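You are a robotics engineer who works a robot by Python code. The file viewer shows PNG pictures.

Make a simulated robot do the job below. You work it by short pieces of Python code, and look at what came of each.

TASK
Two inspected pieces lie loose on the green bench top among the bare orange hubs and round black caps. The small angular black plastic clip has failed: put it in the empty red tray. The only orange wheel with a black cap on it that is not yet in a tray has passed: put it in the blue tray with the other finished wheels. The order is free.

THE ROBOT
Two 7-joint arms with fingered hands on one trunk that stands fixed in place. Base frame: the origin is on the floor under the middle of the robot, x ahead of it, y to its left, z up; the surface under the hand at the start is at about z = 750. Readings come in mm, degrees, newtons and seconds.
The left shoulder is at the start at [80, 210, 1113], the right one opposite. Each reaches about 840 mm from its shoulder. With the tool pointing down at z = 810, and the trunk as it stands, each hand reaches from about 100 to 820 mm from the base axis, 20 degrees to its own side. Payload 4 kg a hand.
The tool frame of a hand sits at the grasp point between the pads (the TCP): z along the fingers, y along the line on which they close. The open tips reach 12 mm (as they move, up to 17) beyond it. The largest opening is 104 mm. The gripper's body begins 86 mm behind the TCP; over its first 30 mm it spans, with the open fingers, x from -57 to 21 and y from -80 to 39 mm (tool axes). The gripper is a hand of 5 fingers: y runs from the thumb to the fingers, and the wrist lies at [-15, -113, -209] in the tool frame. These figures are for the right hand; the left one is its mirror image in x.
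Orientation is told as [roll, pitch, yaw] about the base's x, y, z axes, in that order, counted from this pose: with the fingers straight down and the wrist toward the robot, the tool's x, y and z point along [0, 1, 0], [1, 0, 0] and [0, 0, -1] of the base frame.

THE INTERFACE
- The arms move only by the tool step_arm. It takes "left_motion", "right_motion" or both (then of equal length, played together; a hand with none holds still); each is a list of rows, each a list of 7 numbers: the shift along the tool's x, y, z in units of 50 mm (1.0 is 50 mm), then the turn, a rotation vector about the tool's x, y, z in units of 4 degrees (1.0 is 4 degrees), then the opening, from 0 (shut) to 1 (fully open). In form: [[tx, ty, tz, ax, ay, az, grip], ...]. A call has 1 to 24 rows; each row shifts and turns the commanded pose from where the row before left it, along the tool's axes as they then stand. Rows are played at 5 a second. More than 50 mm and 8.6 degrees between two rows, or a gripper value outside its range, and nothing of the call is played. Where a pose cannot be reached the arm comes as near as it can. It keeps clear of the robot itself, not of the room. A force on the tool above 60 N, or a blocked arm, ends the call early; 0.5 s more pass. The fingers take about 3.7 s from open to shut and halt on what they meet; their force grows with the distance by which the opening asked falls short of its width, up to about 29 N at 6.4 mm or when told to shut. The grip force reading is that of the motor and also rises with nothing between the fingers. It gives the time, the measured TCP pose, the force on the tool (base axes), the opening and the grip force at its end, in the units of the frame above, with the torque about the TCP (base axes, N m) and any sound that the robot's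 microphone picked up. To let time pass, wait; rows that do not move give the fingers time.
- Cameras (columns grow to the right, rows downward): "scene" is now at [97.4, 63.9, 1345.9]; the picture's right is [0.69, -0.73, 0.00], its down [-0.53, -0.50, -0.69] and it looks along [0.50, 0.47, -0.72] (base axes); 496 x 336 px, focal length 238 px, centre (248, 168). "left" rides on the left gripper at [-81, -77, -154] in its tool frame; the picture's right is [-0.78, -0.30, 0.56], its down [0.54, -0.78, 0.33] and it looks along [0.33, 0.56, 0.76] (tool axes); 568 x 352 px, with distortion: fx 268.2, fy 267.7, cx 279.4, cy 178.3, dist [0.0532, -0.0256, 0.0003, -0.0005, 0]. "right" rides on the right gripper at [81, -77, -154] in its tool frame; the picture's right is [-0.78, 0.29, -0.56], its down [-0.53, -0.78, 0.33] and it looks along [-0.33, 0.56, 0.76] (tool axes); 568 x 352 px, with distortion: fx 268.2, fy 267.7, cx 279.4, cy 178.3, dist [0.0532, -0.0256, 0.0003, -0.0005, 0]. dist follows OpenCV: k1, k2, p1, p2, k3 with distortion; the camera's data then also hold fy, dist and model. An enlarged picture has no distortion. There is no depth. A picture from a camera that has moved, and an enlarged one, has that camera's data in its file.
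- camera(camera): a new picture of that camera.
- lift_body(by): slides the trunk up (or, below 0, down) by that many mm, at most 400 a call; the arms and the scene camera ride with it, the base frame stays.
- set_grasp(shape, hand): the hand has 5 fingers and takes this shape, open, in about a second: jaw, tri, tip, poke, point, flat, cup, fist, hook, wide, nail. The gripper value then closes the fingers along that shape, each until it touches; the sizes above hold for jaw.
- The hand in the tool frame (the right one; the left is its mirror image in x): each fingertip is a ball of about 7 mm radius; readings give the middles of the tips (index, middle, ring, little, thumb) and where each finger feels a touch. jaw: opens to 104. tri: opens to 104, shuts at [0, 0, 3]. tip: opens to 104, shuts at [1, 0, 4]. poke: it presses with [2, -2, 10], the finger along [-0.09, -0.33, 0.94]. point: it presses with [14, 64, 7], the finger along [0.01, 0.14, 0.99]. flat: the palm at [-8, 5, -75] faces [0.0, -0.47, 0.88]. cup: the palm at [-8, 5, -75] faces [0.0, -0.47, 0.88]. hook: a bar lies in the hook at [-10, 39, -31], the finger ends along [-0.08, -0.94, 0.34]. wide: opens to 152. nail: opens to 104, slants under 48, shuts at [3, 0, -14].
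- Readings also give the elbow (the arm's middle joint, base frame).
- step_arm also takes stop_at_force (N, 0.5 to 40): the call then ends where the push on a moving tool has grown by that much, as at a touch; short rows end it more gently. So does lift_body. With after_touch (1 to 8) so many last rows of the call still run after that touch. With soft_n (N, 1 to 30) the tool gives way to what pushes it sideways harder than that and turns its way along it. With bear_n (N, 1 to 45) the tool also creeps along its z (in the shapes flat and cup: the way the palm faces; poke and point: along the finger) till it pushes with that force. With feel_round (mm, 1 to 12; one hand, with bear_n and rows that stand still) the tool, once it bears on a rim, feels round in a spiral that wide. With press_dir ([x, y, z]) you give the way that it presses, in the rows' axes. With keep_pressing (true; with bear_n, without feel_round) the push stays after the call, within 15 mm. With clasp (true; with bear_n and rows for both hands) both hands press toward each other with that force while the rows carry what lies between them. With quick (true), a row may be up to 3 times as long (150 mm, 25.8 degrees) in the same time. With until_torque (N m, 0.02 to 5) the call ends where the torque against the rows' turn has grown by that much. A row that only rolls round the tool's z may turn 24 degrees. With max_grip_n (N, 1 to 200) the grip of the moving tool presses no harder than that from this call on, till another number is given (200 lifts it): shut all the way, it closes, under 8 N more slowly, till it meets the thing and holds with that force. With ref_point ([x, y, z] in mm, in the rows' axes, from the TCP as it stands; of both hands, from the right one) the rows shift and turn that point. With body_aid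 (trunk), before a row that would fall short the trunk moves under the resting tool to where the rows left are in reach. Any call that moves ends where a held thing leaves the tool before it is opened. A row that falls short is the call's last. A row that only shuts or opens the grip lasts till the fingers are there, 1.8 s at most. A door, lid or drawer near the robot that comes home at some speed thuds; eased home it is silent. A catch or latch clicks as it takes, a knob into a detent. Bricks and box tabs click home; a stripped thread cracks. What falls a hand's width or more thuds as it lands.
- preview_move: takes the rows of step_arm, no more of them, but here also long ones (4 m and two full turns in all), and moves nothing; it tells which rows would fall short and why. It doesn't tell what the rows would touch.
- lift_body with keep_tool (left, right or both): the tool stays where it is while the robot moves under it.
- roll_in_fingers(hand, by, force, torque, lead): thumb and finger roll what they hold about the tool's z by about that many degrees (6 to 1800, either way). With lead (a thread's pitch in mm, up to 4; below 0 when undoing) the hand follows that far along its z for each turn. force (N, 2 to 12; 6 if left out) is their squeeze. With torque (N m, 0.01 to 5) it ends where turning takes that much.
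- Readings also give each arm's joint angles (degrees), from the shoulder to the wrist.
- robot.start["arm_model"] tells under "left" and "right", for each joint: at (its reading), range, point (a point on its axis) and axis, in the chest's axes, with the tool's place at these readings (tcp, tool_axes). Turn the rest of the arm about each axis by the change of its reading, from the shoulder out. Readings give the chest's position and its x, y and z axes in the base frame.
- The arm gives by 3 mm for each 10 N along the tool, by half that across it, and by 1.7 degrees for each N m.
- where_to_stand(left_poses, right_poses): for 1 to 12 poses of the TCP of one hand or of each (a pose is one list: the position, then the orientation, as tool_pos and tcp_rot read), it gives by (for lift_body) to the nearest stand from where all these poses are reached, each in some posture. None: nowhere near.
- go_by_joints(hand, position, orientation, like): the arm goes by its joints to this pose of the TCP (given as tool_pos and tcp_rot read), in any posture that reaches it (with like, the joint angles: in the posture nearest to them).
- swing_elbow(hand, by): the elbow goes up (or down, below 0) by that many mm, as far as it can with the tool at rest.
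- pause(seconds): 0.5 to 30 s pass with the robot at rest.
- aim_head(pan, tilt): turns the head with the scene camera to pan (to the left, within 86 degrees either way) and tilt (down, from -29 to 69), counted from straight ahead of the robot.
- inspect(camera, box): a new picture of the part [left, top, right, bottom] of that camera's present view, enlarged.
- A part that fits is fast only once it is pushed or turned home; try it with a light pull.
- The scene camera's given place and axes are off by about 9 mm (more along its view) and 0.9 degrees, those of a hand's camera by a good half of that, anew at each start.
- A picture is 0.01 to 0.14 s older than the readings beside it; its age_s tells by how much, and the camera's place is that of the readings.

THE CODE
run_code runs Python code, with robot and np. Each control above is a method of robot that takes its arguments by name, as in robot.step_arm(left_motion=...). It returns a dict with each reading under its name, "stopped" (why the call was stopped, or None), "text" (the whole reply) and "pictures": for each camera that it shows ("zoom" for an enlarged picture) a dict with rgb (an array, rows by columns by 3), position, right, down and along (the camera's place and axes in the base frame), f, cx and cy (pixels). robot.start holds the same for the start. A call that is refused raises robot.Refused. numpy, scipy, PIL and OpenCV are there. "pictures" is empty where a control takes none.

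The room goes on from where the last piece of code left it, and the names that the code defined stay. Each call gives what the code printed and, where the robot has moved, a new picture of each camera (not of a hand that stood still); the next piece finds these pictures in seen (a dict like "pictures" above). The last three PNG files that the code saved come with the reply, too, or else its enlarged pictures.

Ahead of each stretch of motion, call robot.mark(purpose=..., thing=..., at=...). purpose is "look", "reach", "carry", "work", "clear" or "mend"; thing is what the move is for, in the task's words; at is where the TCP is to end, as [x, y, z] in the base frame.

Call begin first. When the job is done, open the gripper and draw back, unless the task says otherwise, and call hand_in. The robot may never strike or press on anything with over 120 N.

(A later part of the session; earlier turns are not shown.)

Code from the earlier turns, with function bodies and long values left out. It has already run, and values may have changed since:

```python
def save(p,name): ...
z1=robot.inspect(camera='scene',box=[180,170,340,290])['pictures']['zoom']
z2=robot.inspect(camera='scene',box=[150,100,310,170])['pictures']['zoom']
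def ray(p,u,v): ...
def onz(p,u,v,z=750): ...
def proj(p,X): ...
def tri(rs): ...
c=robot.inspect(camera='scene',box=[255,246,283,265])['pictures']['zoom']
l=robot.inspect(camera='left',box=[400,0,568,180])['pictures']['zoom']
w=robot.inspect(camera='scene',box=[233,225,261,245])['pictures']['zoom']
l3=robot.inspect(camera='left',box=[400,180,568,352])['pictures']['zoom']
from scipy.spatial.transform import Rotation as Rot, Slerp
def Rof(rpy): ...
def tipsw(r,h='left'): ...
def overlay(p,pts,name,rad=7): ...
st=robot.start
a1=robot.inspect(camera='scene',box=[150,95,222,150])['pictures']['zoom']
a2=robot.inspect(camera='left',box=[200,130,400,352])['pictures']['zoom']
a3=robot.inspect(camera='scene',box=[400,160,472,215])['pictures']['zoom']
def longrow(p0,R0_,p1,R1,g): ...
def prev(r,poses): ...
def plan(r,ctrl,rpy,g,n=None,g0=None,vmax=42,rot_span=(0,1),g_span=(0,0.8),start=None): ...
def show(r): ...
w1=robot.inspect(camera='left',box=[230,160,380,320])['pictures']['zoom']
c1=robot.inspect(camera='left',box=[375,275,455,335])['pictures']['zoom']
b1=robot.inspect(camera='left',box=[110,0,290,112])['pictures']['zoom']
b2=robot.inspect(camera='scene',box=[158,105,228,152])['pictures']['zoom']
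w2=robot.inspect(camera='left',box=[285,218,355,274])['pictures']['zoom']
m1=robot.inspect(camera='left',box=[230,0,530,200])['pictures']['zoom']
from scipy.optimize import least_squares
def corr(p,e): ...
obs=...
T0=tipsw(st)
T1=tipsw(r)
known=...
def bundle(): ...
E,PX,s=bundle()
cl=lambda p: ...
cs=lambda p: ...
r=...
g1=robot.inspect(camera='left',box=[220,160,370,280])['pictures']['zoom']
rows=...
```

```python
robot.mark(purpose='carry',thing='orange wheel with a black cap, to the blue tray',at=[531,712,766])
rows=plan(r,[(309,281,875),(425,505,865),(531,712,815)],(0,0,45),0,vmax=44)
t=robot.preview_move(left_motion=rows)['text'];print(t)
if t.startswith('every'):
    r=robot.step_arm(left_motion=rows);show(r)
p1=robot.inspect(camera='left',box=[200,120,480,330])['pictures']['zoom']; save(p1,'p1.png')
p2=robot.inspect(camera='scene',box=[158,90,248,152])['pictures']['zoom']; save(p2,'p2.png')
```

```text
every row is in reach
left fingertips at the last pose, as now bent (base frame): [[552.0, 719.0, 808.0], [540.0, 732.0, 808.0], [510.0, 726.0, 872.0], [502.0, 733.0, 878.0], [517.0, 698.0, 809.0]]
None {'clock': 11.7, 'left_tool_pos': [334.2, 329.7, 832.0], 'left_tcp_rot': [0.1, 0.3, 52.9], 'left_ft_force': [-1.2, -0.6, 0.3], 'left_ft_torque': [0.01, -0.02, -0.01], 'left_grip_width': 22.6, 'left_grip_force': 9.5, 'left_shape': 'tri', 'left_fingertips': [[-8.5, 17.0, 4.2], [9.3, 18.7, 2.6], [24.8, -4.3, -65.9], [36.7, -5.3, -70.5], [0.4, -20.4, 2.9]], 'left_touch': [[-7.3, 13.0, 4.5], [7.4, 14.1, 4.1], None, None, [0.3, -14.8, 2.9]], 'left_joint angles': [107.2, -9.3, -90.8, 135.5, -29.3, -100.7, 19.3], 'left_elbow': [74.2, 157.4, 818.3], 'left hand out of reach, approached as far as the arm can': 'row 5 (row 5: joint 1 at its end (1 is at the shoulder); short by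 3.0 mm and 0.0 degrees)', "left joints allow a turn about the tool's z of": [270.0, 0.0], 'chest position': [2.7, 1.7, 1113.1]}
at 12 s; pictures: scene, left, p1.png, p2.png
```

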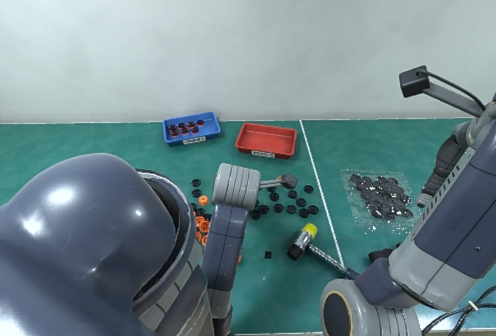

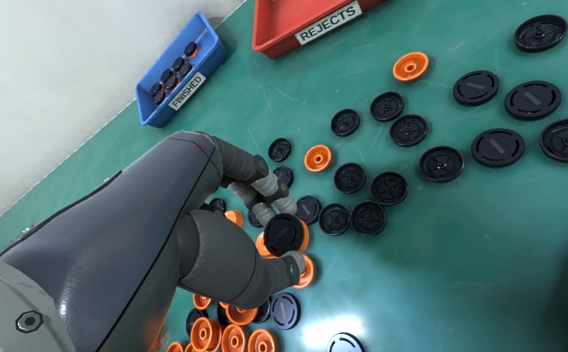

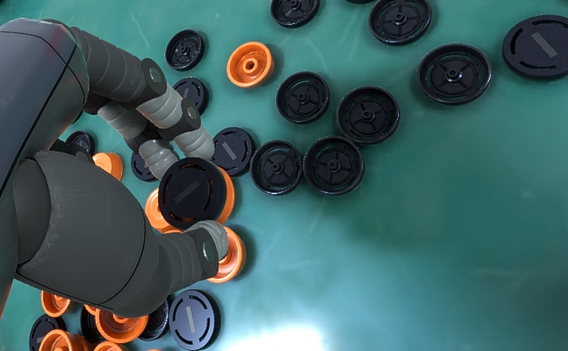

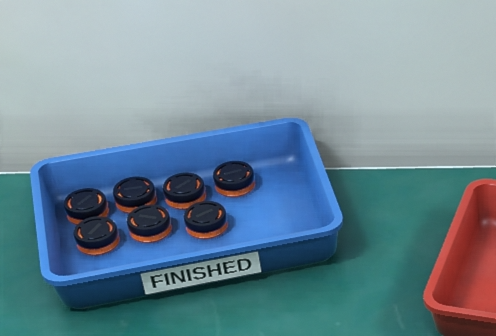

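```python
print(r['text'])
L2=seen['left'];r2=r
for yaw,mid in ((45,(440,510,870)),(40,(460,490,870)),(50,(440,510,870))):
    rows=plan(r,[mid,(531,712,815)],(0,0,yaw),0,vmax=44)
    print(len(rows),robot.preview_move(left_motion=rows+[[0,0,1,0,0,0,0]])['text'])
```

```text
clock: 11.7
left_tool_pos: [334.2, 329.7, 832.0]
left_tcp_rot: [0.1, 0.3, 52.9]
left_ft_force: [-1.2, -0.6, 0.3]
left_ft_torque: [0.01, -0.02, -0.01]
left_grip_width: 22.6
left_grip_force: 9.5
left_shape: tri
left_fingertips: [[-8.5, 17.0, 4.2], [9.3, 18.7, 2.6], [24.8, -4.3, -65.9], [36.7, -5.3, -70.5], [0.4, -20.4, 2.9]]
left_touch: [[-7.3, 13.0, 4.5], [7.4, 14.1, 4.1], -, -, [0.3, -14.8, 2.9]]
left_joint angles: [107.2, -9.3, -90.8, 135.5, -29.3, -100.7, 19.3]
left_elbow: [74.2, 157.4, 818.3]
left hand out of reach, approached as far as the arm can: row 5 (row 5: joint 1 at its end (1 is at the shoulder); short by 3.0 mm and 0.0 degrees)
right_tool_pos: [486.7, 22.7, 1044.2]
right_tcp_rot: [0.0, 0.1, 0.0]
right_ft_force: [-0.3, -0.2, -0.4]
right_ft_torque: [0.01, -0.01, 0.04]
right_grip_width: 103.7
right_grip_force: 0.2
right_shape: jaw
right_fingertips: [[5.9, 58.1, 2.6], [-11.3, 58.7, 4.2], [-27.9, 58.4, 0.1], [-42.6, 56.5, -18.7], [0.0, -59.1, 2.1]]
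right_joint angles: [-51.1, 67.8, 18.9, 91.4, -44.8, -115.4, 3.5]
right_elbow: [247.3, 5.5, 983.4]
left joints allow a turn about the tool's z of: [270.0, 0.0]
trunk travel left (down, up): [-488.0, 352.0]
chest position: [2.7, 1.7, 1113.1]
chest axes: [[1.0, 0.0, -0.0018], [0.0, 1.0, -0.0006], [0.0018, 0.0006, 1.0]]
head pan, tilt: [43.4, 46.3]
15 every row is in reach
left fingertips at the last pose, as now bent (base frame): [[551.0, 720.0, 760.0], [540.0, 734.0, 761.0], [512.0, 729.0, 830.0], [502.0, 736.0, 834.0], [518.0, 700.0, 761.0]]
15 every row is in reach
left fingertips at the last pose, as now bent (base frame): [[551.0, 719.0, 760.0], [541.0, 734.0, 761.0], [513.0, 731.0, 830.0], [504.0, 739.0, 834.0], [516.0, 701.0, 761.0]]
15 every row is in reach
left fingertips at the last pose, as now bent (base frame): [[550.0, 722.0, 760.0], [538.0, 735.0, 761.0], [510.0, 727.0, 830.0], [500.0, 734.0, 834.0], [519.0, 698.0, 761.0]]
at 12 s; pictures: scene
```

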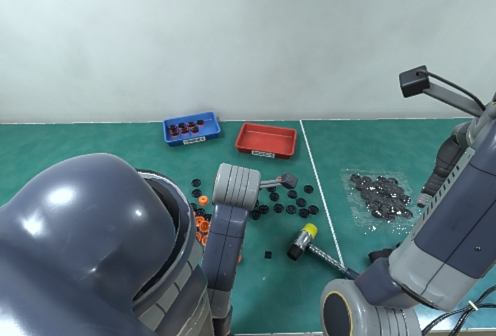

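```python
rows=plan(r,[(460,490,870),(531,712,815)],(0,0,43),0,vmax=44,rot_span=(0,0.6))
r=robot.step_arm(left_motion=rows);show(r)
p1=robot.inspect(camera='left',box=[200,130,460,340])['pictures']['zoom']; save(p1,'p1.png')
p2=robot.inspect(camera='scene',box=[158,90,248,152])['pictures']['zoom']; save(p2,'p2.png')
```

```text
None {'clock': 15.8, 'left_tool_pos': [532.1, 715.9, 813.0], 'left_tcp_rot': [-0.1, 0.1, 43.0], 'left_ft_force': [-0.1, 0.5, -0.2], 'left_ft_torque': [0.01, 0.01, 0.01], 'left_grip_width': 22.6, 'left_grip_force': 9.5, 'left_shape': 'tri', 'left_fingertips': [[-8.5, 17.0, 4.2], [9.3, 18.7, 2.6], [24.8, -4.3, -65.9], [36.7, -5.3, -70.5], [0.4, -20.4, 2.9]], 'left_touch': [[-6.7, 13.1, 3.9], [7.4, 14.5, 3.6], None, None, [0.6, -15.1, 3.0]], 'left_joint angles': [60.2, 69.4, -38.9, 29.6, 35.7, -55.9, 1.1], 'left_elbow': [204.1, 453.6, 994.5], "left joints allow a turn about the tool's z of": [20.0, -50.0], 'chest position': [4.0, 2.4, 1112.6]}
at 16 s; pictures: scene, left, p1.png, p2.png
```

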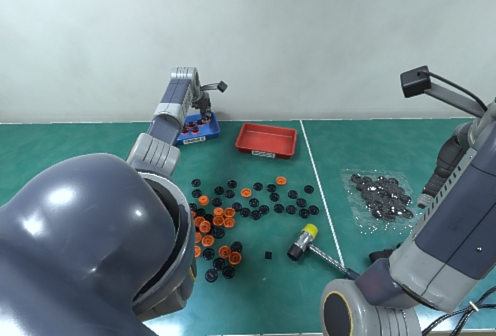

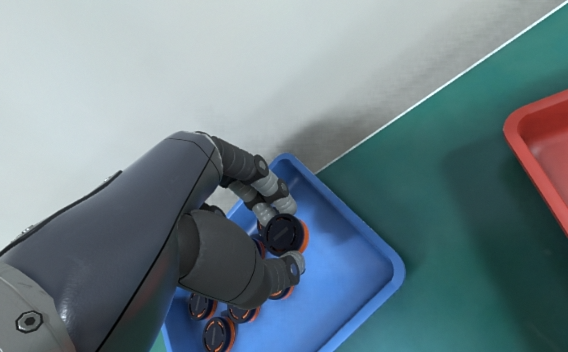

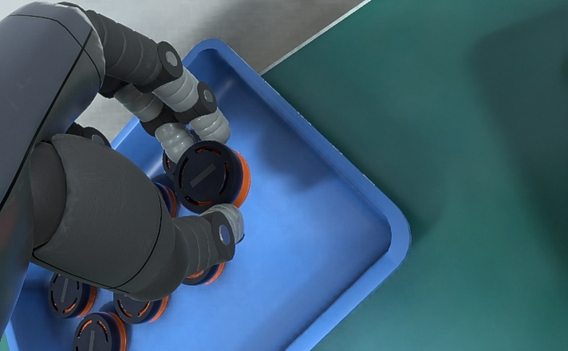

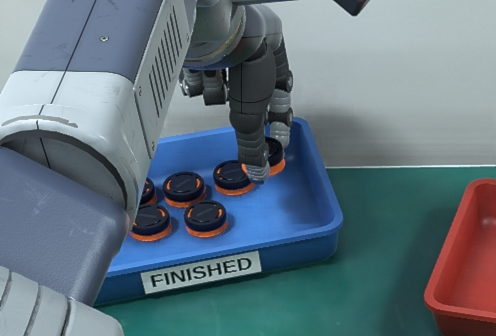

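```python
print('rim right',[onz(cl(p1),*q,782) for q in [(230,47),(400,210)]],'front',[onz(cl(p1),*q,782) for q in [(400,266),(313,349)]])
print('wheels',[onz(cl(p1),*q,765) for q in [(66,294),(94,340)]])
print('held top',onz(cl(p1),203,173,812),onz(cl(g1),240,216,763.4))
overlay(cl(p1),[(531,712,751),(540,766,765),(504,780,765),(493,739,765),(493,739,752),(462,765.6,765)],'o.png',14.5)
overlay(cs(p2),[(531,712,751),(532,715,805),(540,766,765)],'o2.png',14.5)
```

```text
rim right [array([599.2, 748.4, 782. ]), array([542.5, 647.5, 782. ])] front [array([523.2, 643.1, 782. ]), array([483. , 665.5, 782. ])]
wheels [array([437.4, 819.3, 765. ]), array([426.6, 786.1, 765. ])]
held top [531.7 718.1 812. ] [306.9 282.7 763.4]
at 16 s; pictures: o.png, o2.png
```

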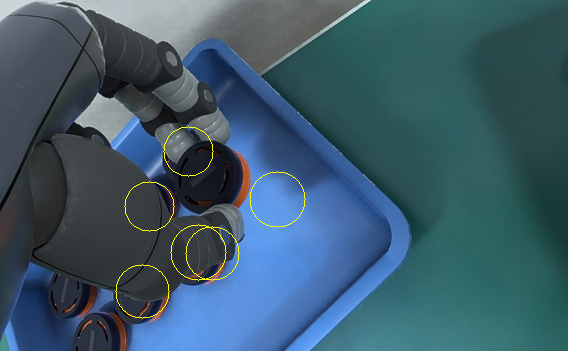

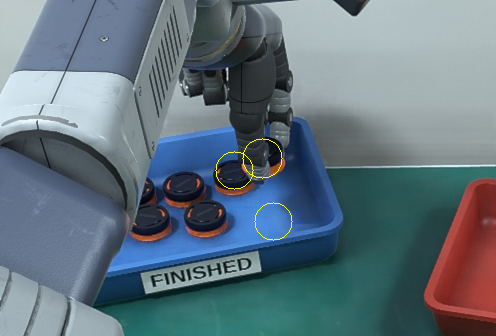

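```python
rows=plan(r,[(530,712,795),(530,712,769)],(0,0,43),0,vmax=12)+[[0,0,0.04,0,0,0,0]]*4
r=robot.step_arm(left_motion=rows,stop_at_force=2.5);show(r)
p3=robot.inspect(camera='left',box=[220,160,370,280])['pictures']['zoom']; save(p3,'p3.png')
p4=robot.inspect(camera='scene',box=[180,105,230,145])['pictures']['zoom']; save(p4,'p4.png')
```

```text
stopped in row 10 (left hand): the force on the tool changed by as much as was asked; the commanded pose now lies on the row's line, as far along as the tool got {'clock': 19.1, 'left_tool_pos': [529.9, 710.1, 766.8], 'left_tcp_rot': [-0.2, -0.4, 43.0], 'left_ft_force': [0.4, -0.2, 1.2], 'left_ft_torque': [0.0, 0.0, 0.0], 'left_grip_width': 22.6, 'left_grip_force': 9.6, 'left_shape': 'tri', 'left_fingertips': [[-8.5, 17.0, 4.2], [9.3, 18.7, 2.6], [24.8, -4.3, -65.9], [36.7, -5.3, -70.5], [0.4, -20.4, 2.9]], 'left_touch': [[-7.0, 13.2, 3.9], [6.8, 14.3, 3.8], None, None, [0.2, -14.3, 2.5]], 'left_joint angles': [59.5, 65.4, -38.6, 27.6, 34.6, -50.1, 0.4], 'left_elbow': [203.4, 442.8, 973.0], "left joints allow a turn about the tool's z of": [20.0, -50.0], 'chest position': [3.9, 2.3, 1112.6]}
at 19 s; pictures: scene, left, p3.png, p4.png
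```

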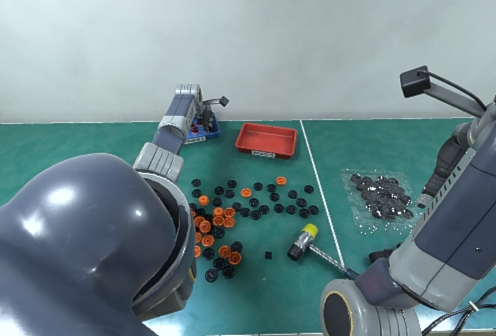

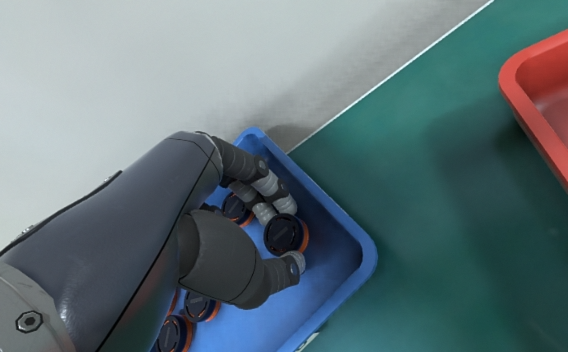

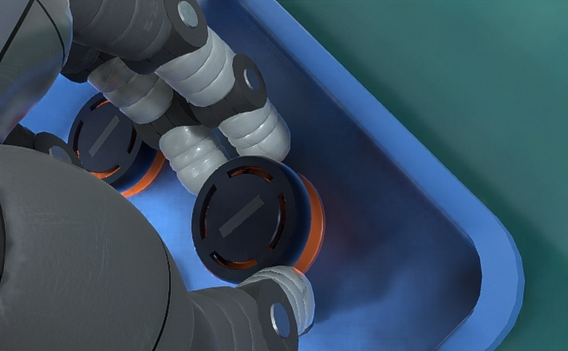

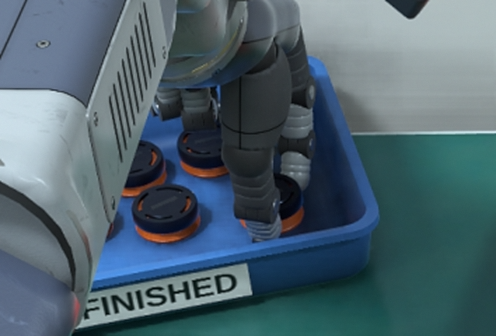

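```python
robot.mark(purpose='clear',thing='orange wheel with a black cap',at=[530,710,877])
r=robot.step_arm(left_motion=[[0,0,0,0,0,0,0.38]]);show(r)
if r['left_grip_width']>33 and not any(x is not None for x in r.get('left_touch',[])):
    r=robot.lift_body(by=110);show(r)
p5=robot.inspect(camera='scene',box=[158,105,228,152])['pictures']['zoom']; save(p5,'p5.png')
```

```text
None {'clock': 20.6, 'left_tool_pos': [529.8, 710.0, 766.3], 'left_tcp_rot': [-0.2, -0.4, 43.0], 'left_ft_force': [0.0, 0.1, 0.0], 'left_mean force': [-0.02, -0.18, 0.36], 'left_ft_torque': [0.0, -0.01, 0.02], 'left_grip_width': 39.2, 'left_grip_force': 0.0, 'left_shape': 'tri', 'left_fingertips': [[-8.9, 26.4, 3.8], [8.9, 26.5, 3.4], [24.9, -6.3, -58.2], [36.4, -7.8, -64.2], [1.3, -28.0, 3.4]], 'left_joint angles': [59.5, 65.4, -38.6, 27.6, 34.5, -50.1, 0.5], 'left_elbow': [202.4, 445.8, 972.8], "left joints allow a turn about the tool's z of": [20.0, -50.0], 'chest position': [4.0, 2.4, 1112.6]}
None {'clock': 22.4, 'left_tool_pos': [529.1, 711.9, 875.1], 'left_tcp_rot': [-0.3, -0.3, 43.0], 'left_ft_force': [-0.6, 0.1, -0.1], 'left_ft_torque': [-0.01, 0.02, 0.0], 'left_grip_width': 39.2, 'left_grip_force': 0.2, 'left_shape': 'tri', 'left_fingertips': [[-8.9, 26.4, 3.8], [8.9, 26.5, 3.4], [25.0, -7.1, -56.0], [36.9, -8.7, -61.8], [1.3, -28.0, 3.4]], 'left_joint angles': [59.3, 65.3, -38.2, 27.2, 34.4, -49.8, 0.1], 'left_elbow': [203.7, 443.5, 1085.3], 'chest position': [2.8, 4.1, 1223.0]}
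at 22 s; pictures: scene, right, left, p5.png
```

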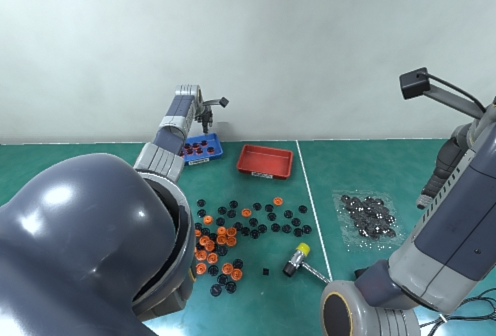

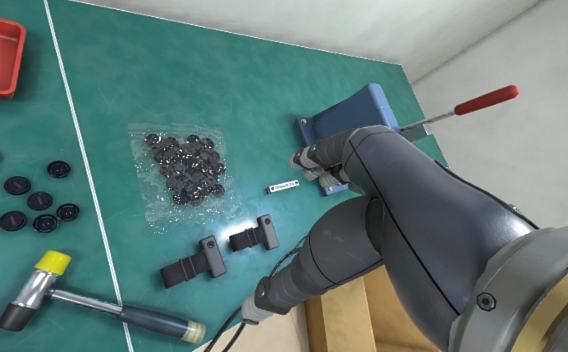

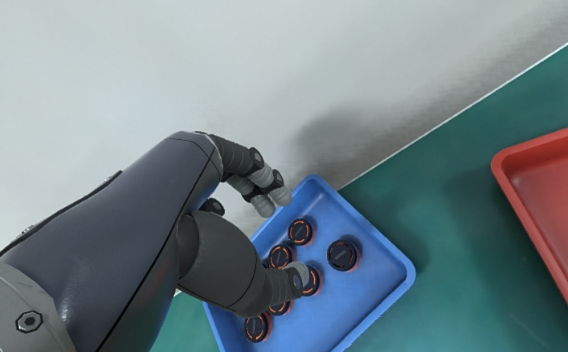

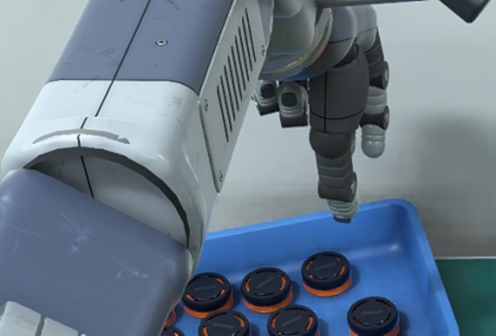

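```python
CL=np.mean([PX[k] for k in ('c1','c2','c3','c4')],0);print(CL)
rz=robot.inspect(camera='scene',box=[228,136,300,184])['pictures']['zoom']; save(rz,'rz.png')
print('red',[onz(cs(z2),*q,781) for q in [(294,131),(455,152),(443,231),(266,204)]])
rows=plan(r,[(430,480,880),(325,240,850),(309,206.5,785)],(0,0,36.3),0.28,g0=1,vmax=44,g_span=(0,0.9))
print(len(rows),robot.preview_move(left_motion=rows+[[0,0,1,0,0,0,0]])['text'])
print(prev(r,[((309,206.5,785),(0,0,36.3)),((309,206.5,738),(0,0,36.3)),((330,225,820),(0,0,36.3)),((630,490,825),(0,0,30)),((630,490,742),(0,0,30))]))
```

```text
[308.9 206.4 755. ]
red [array([641.6, 611.7, 781. ]), array([747.4, 437.6, 781. ]), array([622.8, 364.5, 781. ]), array([519.6, 538. , 781. ])]
19 every row is in reach
left fingertips at the last pose, as now bent (base frame): [[337.0, 214.0, 731.0], [326.0, 229.0, 731.0], [290.0, 221.0, 791.0], [282.0, 230.0, 797.0], [287.0, 190.0, 732.0]]
every row is in reach
left fingertips at the last pose, as now bent (base frame): [[658.0, 495.0, 739.0], [649.0, 511.0, 739.0], [612.0, 507.0, 799.0], [605.0, 517.0, 805.0], [606.0, 476.0, 740.0]]
at 22 s; pictures: scene, rz.png
```

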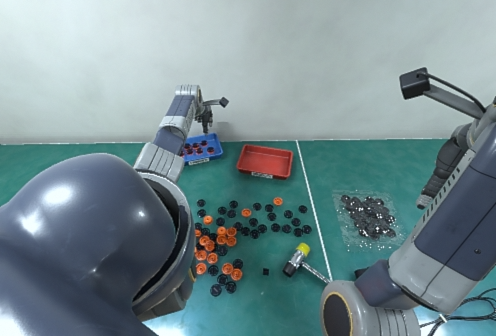

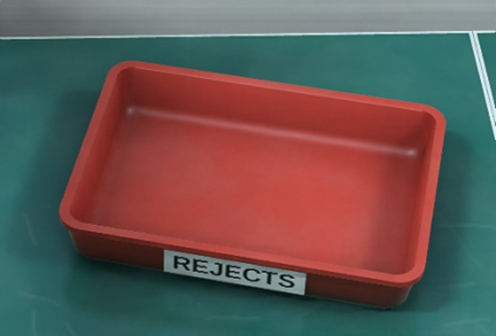

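```python
robot.mark(purpose='reach',thing='small angular black plastic clip',at=[309,206,745])
r=robot.set_grasp(shape='nail',hand='left')
rows=plan(r,[(430,480,880),(325,240,850),(307.5,208.5,785)],(0,0,36.3),0.28,g0=1,vmax=44,g_span=(0,0.85))
r=robot.step_arm(left_motion=rows);show(r)
print(tipsw(r))
k1=robot.inspect(camera='left',box=[220,160,380,290])['pictures']['zoom']; overlay(cl(k1),list(tipsw(r)[[0,4]])+[CL],'k1.png')
```

```text
None {'clock': 28.8, 'left_tool_pos': [309.6, 205.9, 785.3], 'left_tcp_rot': [0.0, 0.3, 36.5], 'left_ft_force': [0.8, 0.3, 0.8], 'left_ft_torque': [0.02, -0.01, 0.01], 'left_grip_width': 29.4, 'left_grip_force': 0.1, 'left_shape': 'nail', 'left_fingertips': [[-1.9, 22.7, -14.1], [8.3, -4.3, -48.0], [24.7, -6.7, -55.7], [35.9, -7.6, -61.6], [-1.6, -22.2, -15.2]], 'left_joint angles': [75.6, -59.9, -37.3, 119.5, -28.4, -32.8, -8.7], 'left_elbow': [3.1, -46.4, 1087.3], "left joints allow a turn about the tool's z of": [0.0, -10.0], 'chest position': [2.0, 1.1, 1223.1]}
[[329.  217.9 799.3]
 [301.4 210.2 833.3]
 [289.8 221.9 841. ]
 [282.4 230.4 846.9]
 [292.8 191.5 800.6]]
at 29 s; pictures: scene, left, k1.png
```

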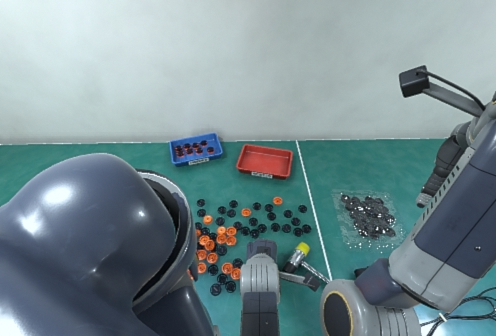

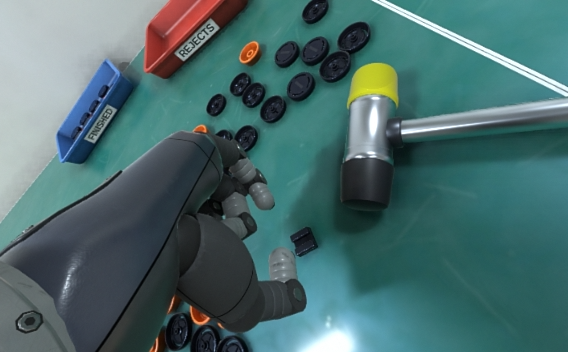

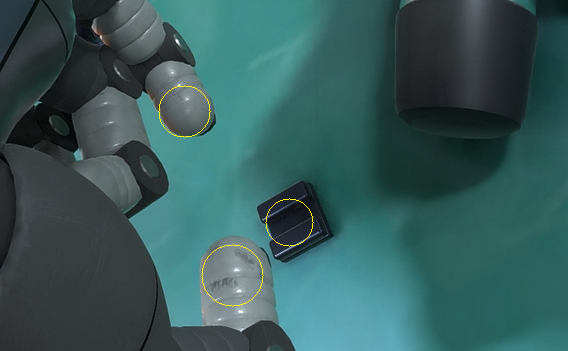

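```python
cc=np.array([onz(cl(k1),*q,755) for q in [(257,206),(301,180),(324,234),(279,261)]]);print(cc,cc.mean(0))
C=(cc.mean(0)+CL)/2
Rt=Rof((0,0,36.3));mid=np.mean(np.array(r['left_fingertips'])[[0,4]],0)
T=C-Rt@np.array([mid[0],mid[1],0]);print(T)
rows=plan(r,[(T[0],T[1],770),(T[0],T[1],749)],(0,0,36.3),0.28,vmax=12)
r=robot.step_arm(left_motion=rows,stop_at_force=3);show(r)
r=robot.step_arm(left_motion=[[0,0,0,0,0,0,0.28]]*5,bear_n=3);show(r);print(tipsw(r)[[0,4]])
k2=robot.inspect(camera='left',box=[220,160,360,290])['pictures']['zoom']; save(k2,'k2.png')
```

```text
[[311.7 218.5 755. ]
 [321.5 205.4 755. ]
 [307.7 194.7 755. ]
 [297.7 207.2 755. ]] [309.6 206.5 755. ]
[308.  207.7 755. ]
None {'clock': 30.7, 'left_tool_pos': [308.8, 210.5, 748.1], 'left_tcp_rot': [0.1, -0.2, 36.4], 'left_ft_force': [0.4, -1.6, -0.8], 'left_ft_torque': [0.01, 0.02, -0.03], 'left_grip_width': 29.3, 'left_grip_force': 0.1, 'left_shape': 'nail', 'left_fingertips': [[-1.9, 22.7, -14.1], [8.3, -4.3, -48.0], [24.7, -6.7, -55.7], [36.5, -8.6, -61.0], [-1.6, -22.2, -15.2]], 'left_joint angles': [74.2, -55.7, -33.5, 113.0, -25.2, -28.4, -7.4], 'left_elbow': [-3.8, -32.8, 1066.0], "left joints allow a turn about the tool's z of": [0.0, -10.0], 'chest position': [1.9, 1.2, 1223.1]}
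None {'clock': 32.0, 'left_tool_pos': [309.1, 210.7, 743.6], 'left_tcp_rot': [0.1, -0.2, 36.4], 'left_ft_force': [0.2, -0.1, -0.5], 'left_mean force': [0.07, 0.04, 0.2], 'left_ft_torque': [0.02, -0.01, 0.0], 'left_grip_width': 29.4, 'left_grip_force': 0.1, 'left_shape': 'nail', 'left_fingertips': [[-1.9, 22.7, -14.1], [8.3, -4.3, -48.0], [24.7, -6.7, -55.7], [36.5, -8.6, -61.0], [-1.6, -22.2, -15.2]], 'left_joint angles': [74.2, -55.1, -33.1, 111.8, -24.9, -27.7, -7.1], 'left_elbow': [-0.6, -33.2, 1064.9], "left joints allow a turn about the tool's z of": [0.0, -10.0], 'chest position': [2.0, 1.2, 1223.1]}
[[328.5 222.6 757.8]
 [292.2 196.2 758.7]]
at 32 s; pictures: scene, left, k2.png
```

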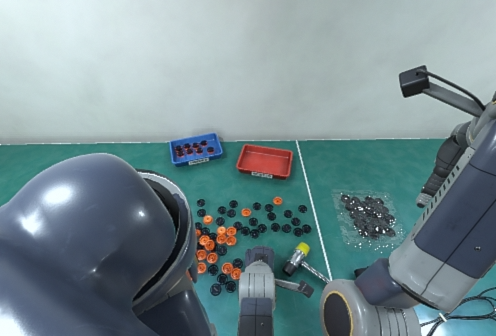

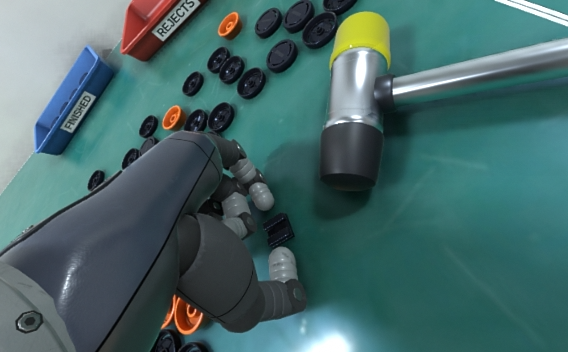

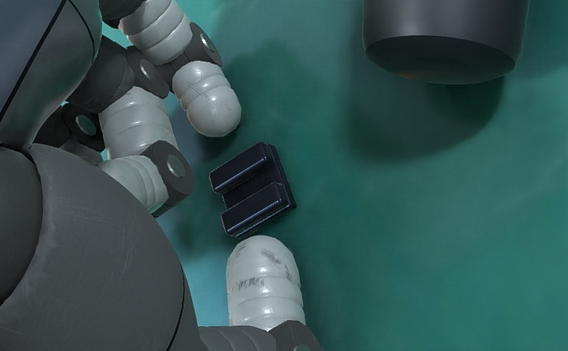

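```python
pa=[(257,206),(301,180),(324,234),(279,261)];pb=[(209,174),(261,141),(287,204),(232,237)]
cc=np.array([onz(cl(k2),*q,755) for q in pb]);C=cc.mean(0)
d=Rof(r['left_tcp_rot']).T@(C-tipsw(r)[[0,4]].mean(0));print(C,d)
dx,dy=np.clip(d[:2],-4,4)
rows=[[dx/100,dy/100,0,0,0,0,0.28]]*2+[[0,0,0,0,0,0,0.28]]*5
r=robot.step_arm(left_motion=[[float(x) for x in q] for q in rows],bear_n=3);show(r);print(tipsw(r)[[0,4]])
if r['left_ft_force'][2]>1.5:
    r=robot.step_arm(left_motion=[[0,0,0,0,0,0,0]]*2,bear_n=3,max_grip_n=5);show(r)
k3=robot.inspect(camera='left',box=[220,160,360,290])['pictures']['zoom']; save(k3,'k3.png')
```

```text
[308.1 206.  755. ] [-1.4 -3.8  3.2]
None {'clock': 33.9, 'left_tool_pos': [307.0, 207.7, 742.6], 'left_tcp_rot': [0.0, -0.5, 36.4], 'left_ft_force': [0.2, 0.4, 4.9], 'left_mean force': [0.66, 0.78, 3.66], 'left_ft_torque': [0.08, -0.09, 0.0], 'left_grip_width': 28.8, 'left_grip_force': 0.0, 'left_shape': 'nail', 'left_fingertips': [[-1.0, 21.1, -13.8], [8.3, -4.3, -48.0], [24.7, -6.7, -55.7], [36.5, -8.6, -61.0], [-1.6, -22.6, -14.9]], 'left_touch': [[-6.9, 18.0, -5.8], None, None, None, None], 'left_joint angles': [73.8, -55.7, -32.7, 111.7, -25.1, -26.6, -6.9], 'left_elbow': [-2.1, -35.9, 1068.7], "left joints allow a turn about the tool's z of": [0.0, -10.0], 'chest position': [1.7, 1.0, 1223.2]}
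[[324.5 219.3 756.6]
 [289.7 192.9 757.3]]
None {'clock': 35.6, 'left_tool_pos': [306.9, 206.5, 743.0], 'left_tcp_rot': [0.0, -0.3, 36.4], 'left_ft_force': [0.6, 0.0, 2.9], 'left_mean force': [-0.62, -0.43, 2.9], 'left_ft_torque': [0.0, 0.0, 0.01], 'left_grip_width': 12.9, 'left_grip_force': 4.9, 'left_shape': 'nail', 'left_fingertips': [[-3.8, 13.5, -14.1], [9.1, -4.2, -54.4], [24.9, -6.8, -61.8], [36.3, -6.7, -66.9], [-3.0, -16.0, -15.1]], 'left_touch': [[-2.4, 10.1, -9.9], None, None, None, [-1.0, -10.2, -13.0]], 'left_joint angles': [73.8, -55.8, -32.7, 111.7, -25.2, -26.8, -6.9], 'left_elbow': [-2.1, -35.9, 1068.7], "left joints allow a turn about the tool's z of": [0.0, -10.0], 'chest position': [1.5, 0.9, 1223.2]}
at 36 s; pictures: scene, left, k3.png
```

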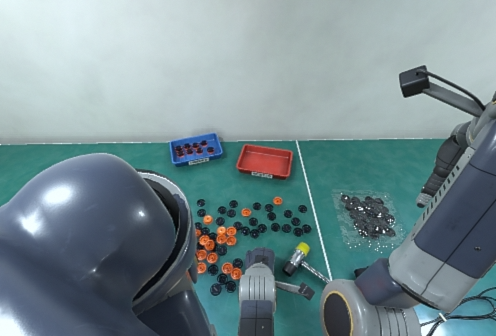

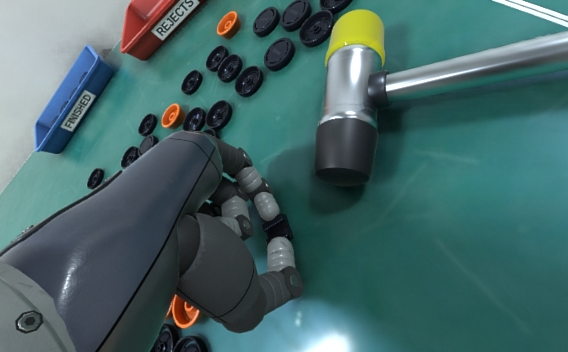

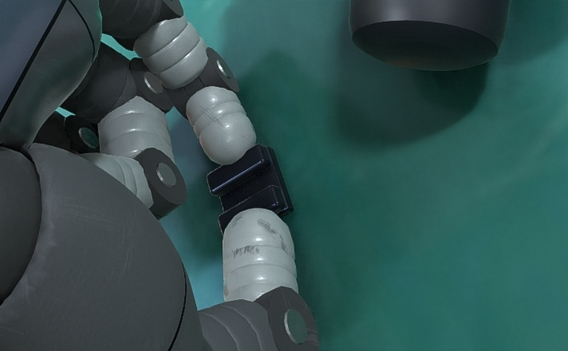

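```python
robot.mark(purpose='carry',thing='small angular black plastic clip, to the red tray',at=[634,489,747])
r=robot.step_arm(left_motion=[[0,0,-0.16,0,0,0,0]]*4);show(r)
k4=robot.inspect(camera='left',box=[220,160,360,290])['pictures']['zoom']; save(k4,'k4.png')
rows=plan(r,[(315,215,840),(500,380,845),(636,490,800)],(0,0,30),0,vmax=42)
print(len(rows),robot.preview_move(left_motion=rows+[[0,0,1.15,0,0,0,0]])['text'])
```

```text
None {'clock': 36.8, 'left_tool_pos': [305.5, 206.3, 774.6], 'left_tcp_rot': [0.1, -0.2, 36.4], 'left_ft_force': [0.2, 0.4, 0.2], 'left_ft_torque': [0.0, -0.04, -0.01], 'left_grip_width': 12.5, 'left_grip_force': 5.0, 'left_shape': 'nail', 'left_fingertips': [[-4.4, 13.4, -13.4], [9.3, -3.0, -57.0], [24.6, -5.0, -63.7], [37.4, -6.3, -68.6], [-3.6, -15.3, -15.0]], 'left_touch': [[-1.8, 8.1, -11.1], None, None, None, [-3.6, -10.0, -12.5]], 'left_joint angles': [74.7, -59.7, -34.6, 118.0, -25.6, -30.0, -10.0], 'left_elbow': [-0.2, -45.6, 1087.7], "left joints allow a turn about the tool's z of": [0.0, -10.0], 'chest position': [1.9, 1.1, 1223.4]}
16 every row is in reach
left fingertips at the last pose, as now bent (base frame): [[651.0, 493.0, 755.0], [630.0, 496.0, 799.0], [620.0, 508.0, 806.0], [614.0, 519.0, 811.0], [626.0, 480.0, 757.0]]
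at 37 s; pictures: scene, left, k4.png
```

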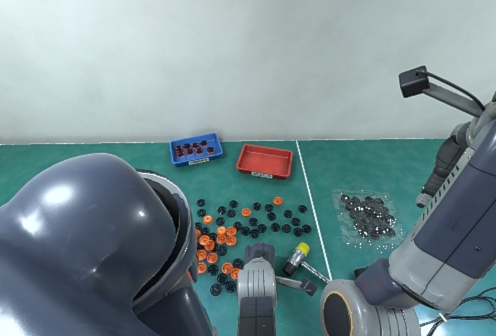

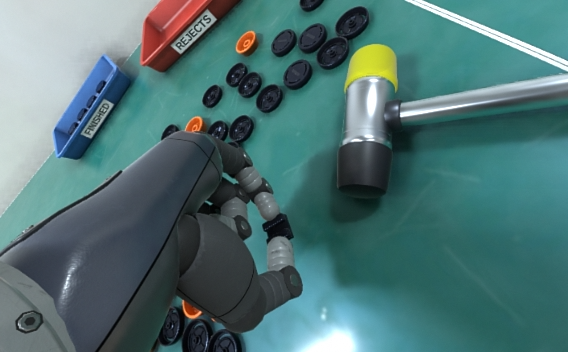

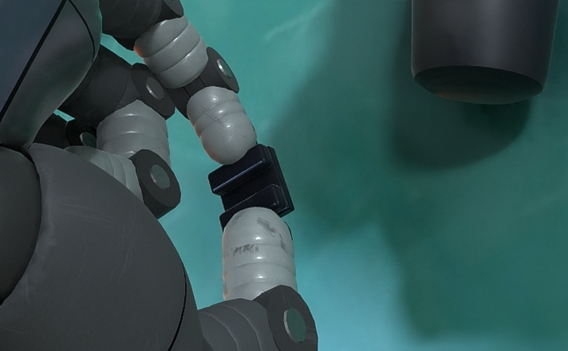

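```python
rows=plan(r,[(320,220,830),(520,395,840),(636,490,795)],(0,0,30),0,vmax=40)
r=robot.step_arm(left_motion=rows);show(r)
q1=robot.camera(camera='left')['pictures']['left']
Rn=Rof(r['left_tcp_rot']);Pn=np.array(r['left_tool_pos'])
for name,uv,x in [('thumb IP',(293,287),-10),('thumb back',(240,331),0),('index DIP',(266,187),-10),('index PIP',(245,160),-12)]:
    o,d=ray(cl(q1),*uv);o=Rn.T@(o-Pn);d=Rn.T@d;print(name,o+d*(x-o[0])/d[0])
overlay(cl(q1),[(641.6,611.7,781),(747.4,437.6,781),(622.8,364.5,781),(519.6,538,781),(636,490,752)],'q1.png',4)
```

```text
None {'clock': 41.9, 'left_tool_pos': [639.8, 490.0, 792.9], 'left_tcp_rot': [-0.1, 0.0, 30.0], 'left_ft_force': [0.1, -0.1, -0.5], 'left_ft_torque': [-0.05, -0.01, 0.01], 'left_grip_width': 12.3, 'left_grip_force': 5.4, 'left_shape': 'nail', 'left_fingertips': [[-4.4, 13.4, -13.4], [9.3, -3.0, -57.0], [24.6, -5.0, -63.7], [37.4, -6.3, -68.6], [-3.6, -15.3, -15.0]], 'left_touch': [[-2.7, 8.1, -11.4], None, None, None, [-1.9, -10.0, -12.2]], 'left_joint angles': [45.6, 55.0, -58.1, 39.3, 30.1, -45.3, 24.6], 'left_elbow': [235.0, 393.5, 1040.5], "left joints allow a turn about the tool's z of": [40.0, -50.0], 'chest position': [3.6, 3.0, 1223.2]}
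thumb IP [-10.  -44.2 -25.5]
thumb back [  0.  -58.9 -60.9]
index DIP [-10.   24.7 -19. ]
index PIP [-12.   38.2 -38.9]
at 42 s; pictures: scene, left, q1.png
```

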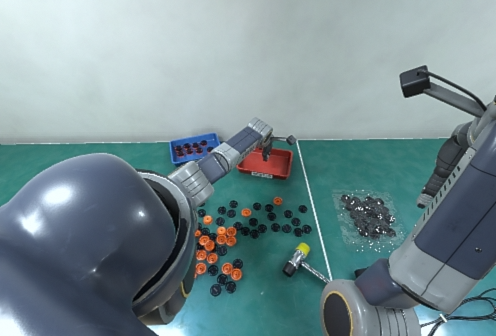

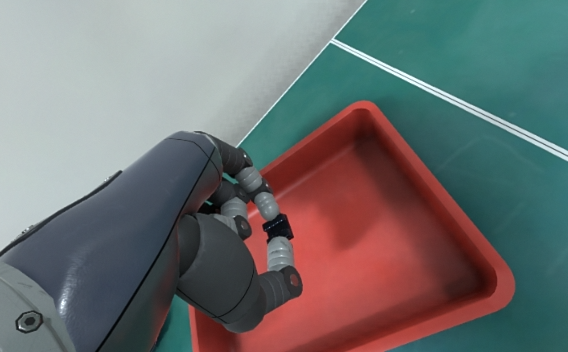

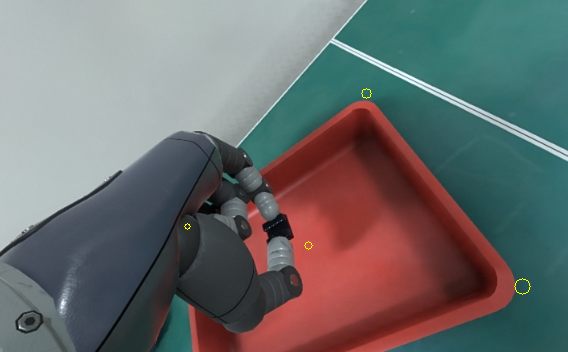

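```python
yn=(Rn.T@(onz(cl(q1),420,323,780)-Pn))[1];yf=(Rn.T@(onz(cl(q1),310,139,780)-Pn))[1];print(yn,yf)
sh=float(np.clip((yn+yf)/2+5,-8,8));print(sh)
Tg=Pn+Rn[:,1]*sh
rows=plan(r,[(Tg[0],Tg[1],780),(Tg[0],Tg[1],749)],(0,0,30),0,vmax=12)+[[0,0,0.04,0,0,0,0]]*4
r=robot.step_arm(left_motion=rows,stop_at_force=2.5);show(r)
k5=robot.inspect(camera='left',box=[200,140,400,340])['pictures']['zoom']; save(k5,'k5.png')
rz=robot.inspect(camera='scene',box=[228,136,300,184])['pictures']['zoom']; save(rz,'rz.png')
```

```text
-77.58503012822574 63.22352021987665
-2.180754954174546
stopped in row 10 (left hand): the force on the tool changed by as much as was asked; the commanded pose now lies on the row's line, as far along as the tool got {'clock': 45.0, 'left_tool_pos': [636.7, 488.5, 747.8], 'left_tcp_rot': [-0.1, 0.0, 30.0], 'left_ft_force': [0.0, 0.1, 0.7], 'left_ft_torque': [-0.02, 0.03, 0.0], 'left_grip_width': 12.8, 'left_grip_force': 5.3, 'left_shape': 'nail', 'left_fingertips': [[-2.4, 13.6, -13.8], [9.3, -3.0, -57.0], [24.5, -4.8, -64.1], [37.4, -6.3, -68.6], [-3.4, -15.6, -15.3]], 'left_touch': [[-0.7, 8.3, -10.6], None, None, None, [-2.0, -9.7, -11.5]], 'left_joint angles': [41.5, 53.5, -56.8, 29.7, 30.6, -37.1, 22.9], 'left_elbow': [242.0, 377.1, 1038.0], "left joints allow a turn about the tool's z of": [10.0, -40.0], 'chest position': [3.5, 2.8, 1223.2]}
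at 45 s; pictures: scene, left, k5.png, rz.png
```

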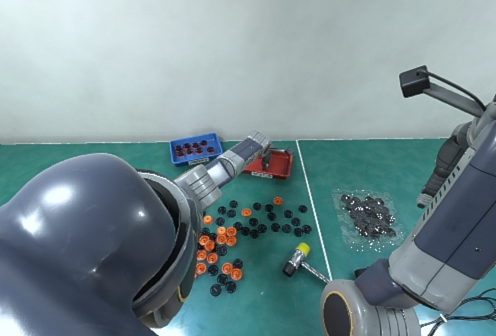

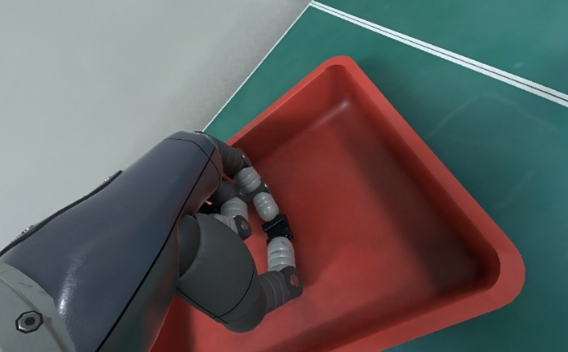

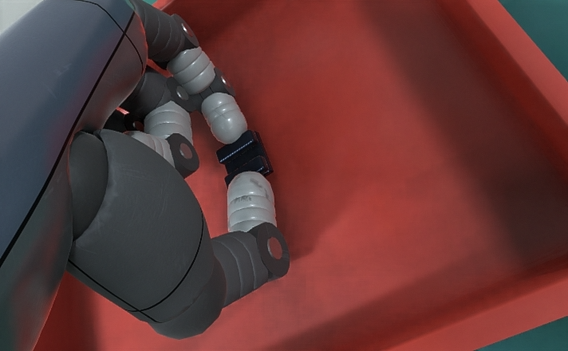

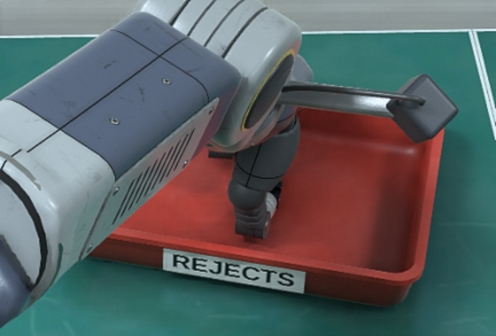

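```python
robot.mark(purpose='clear',thing='small angular black plastic clip',at=[585,475,900])
r=robot.step_arm(left_motion=[[0,0,0,0,0,0,0.28]]);show(r)
if r['left_grip_width']>24:
    rows=plan(r,[(637,488.5,850),(585,475,900)],(0,0,30),0.7,g0=0.28,vmax=25,g_span=(0.4,1))
    r=robot.step_arm(left_motion=rows);show(r)
f1=robot.inspect(camera='left',box=[220,140,440,320])['pictures']['zoom']; save(f1,'f1.png')
f2=robot.inspect(camera='scene',box=[160,115,300,195])['pictures']['zoom']; save(f2,'f2.png')
f3=robot.inspect(camera='scene',box=[180,185,340,305])['pictures']['zoom']; save(f3,'f3.png')
```

```text
None {'clock': 46.7, 'left_tool_pos': [635.3, 487.8, 746.2], 'left_tcp_rot': [-0.1, 0.0, 30.1], 'left_ft_force': [-0.1, 0.9, 1.1], 'left_mean force': [-0.05, -0.06, 0.94], 'left_ft_torque': [-0.03, -0.03, -0.02], 'left_grip_width': 27.6, 'left_grip_force': 0.1, 'left_shape': 'nail', 'left_fingertips': [[-1.4, 19.0, -14.7], [8.8, -4.2, -49.5], [25.1, -7.5, -58.2], [35.5, -8.4, -63.9], [-1.8, -20.1, -15.8]], 'left_touch': [[-6.0, 15.0, -7.4], None, None, None, None], 'left_joint angles': [41.3, 53.5, -56.8, 29.3, 30.8, -36.9, 22.8], 'left_elbow': [242.0, 377.1, 1038.0], "left joints allow a turn about the tool's z of": [10.0, -40.0], 'chest position': [3.7, 2.9, 1223.2]}
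None {'clock': 49.2, 'left_tool_pos': [585.4, 474.4, 903.4], 'left_tcp_rot': [-0.1, 0.0, 30.1], 'left_ft_force': [0.3, 0.0, -0.2], 'left_ft_torque': [0.0, -0.03, -0.02], 'left_grip_width': 71.8, 'left_grip_force': 0.0, 'left_shape': 'nail', 'left_fingertips': [[0.1, 43.8, 4.4], [8.4, -3.8, -46.5], [24.9, -6.9, -56.3], [35.9, -7.6, -62.4], [0.6, -43.7, 3.1]], 'left_joint angles': [59.0, 53.7, -57.2, 70.8, 27.8, -68.9, 26.8], 'left_elbow': [187.1, 422.6, 1036.1], "left joints allow a turn about the tool's z of": [90.0, -100.0], 'chest position': [3.3, 1.8, 1222.3]}
at 49 s; pictures: scene, left, f1.png, f2.png, f3.png
```

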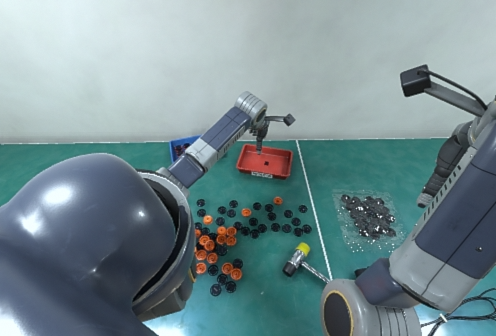

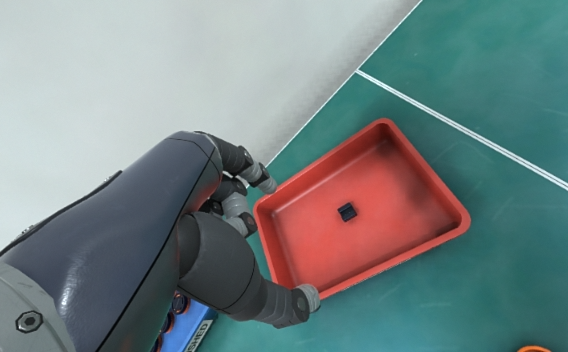

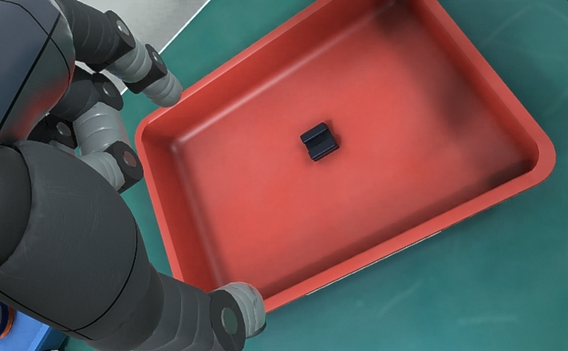

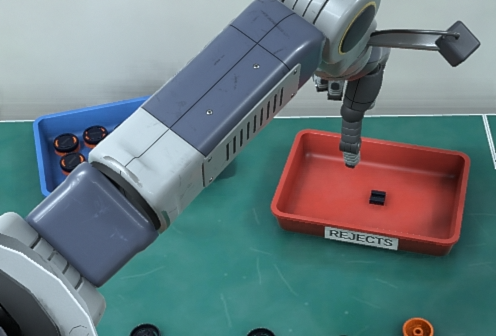

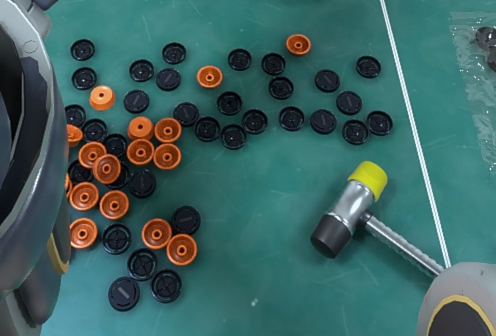

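Request:
hand_in()

```text
Handed in.
```

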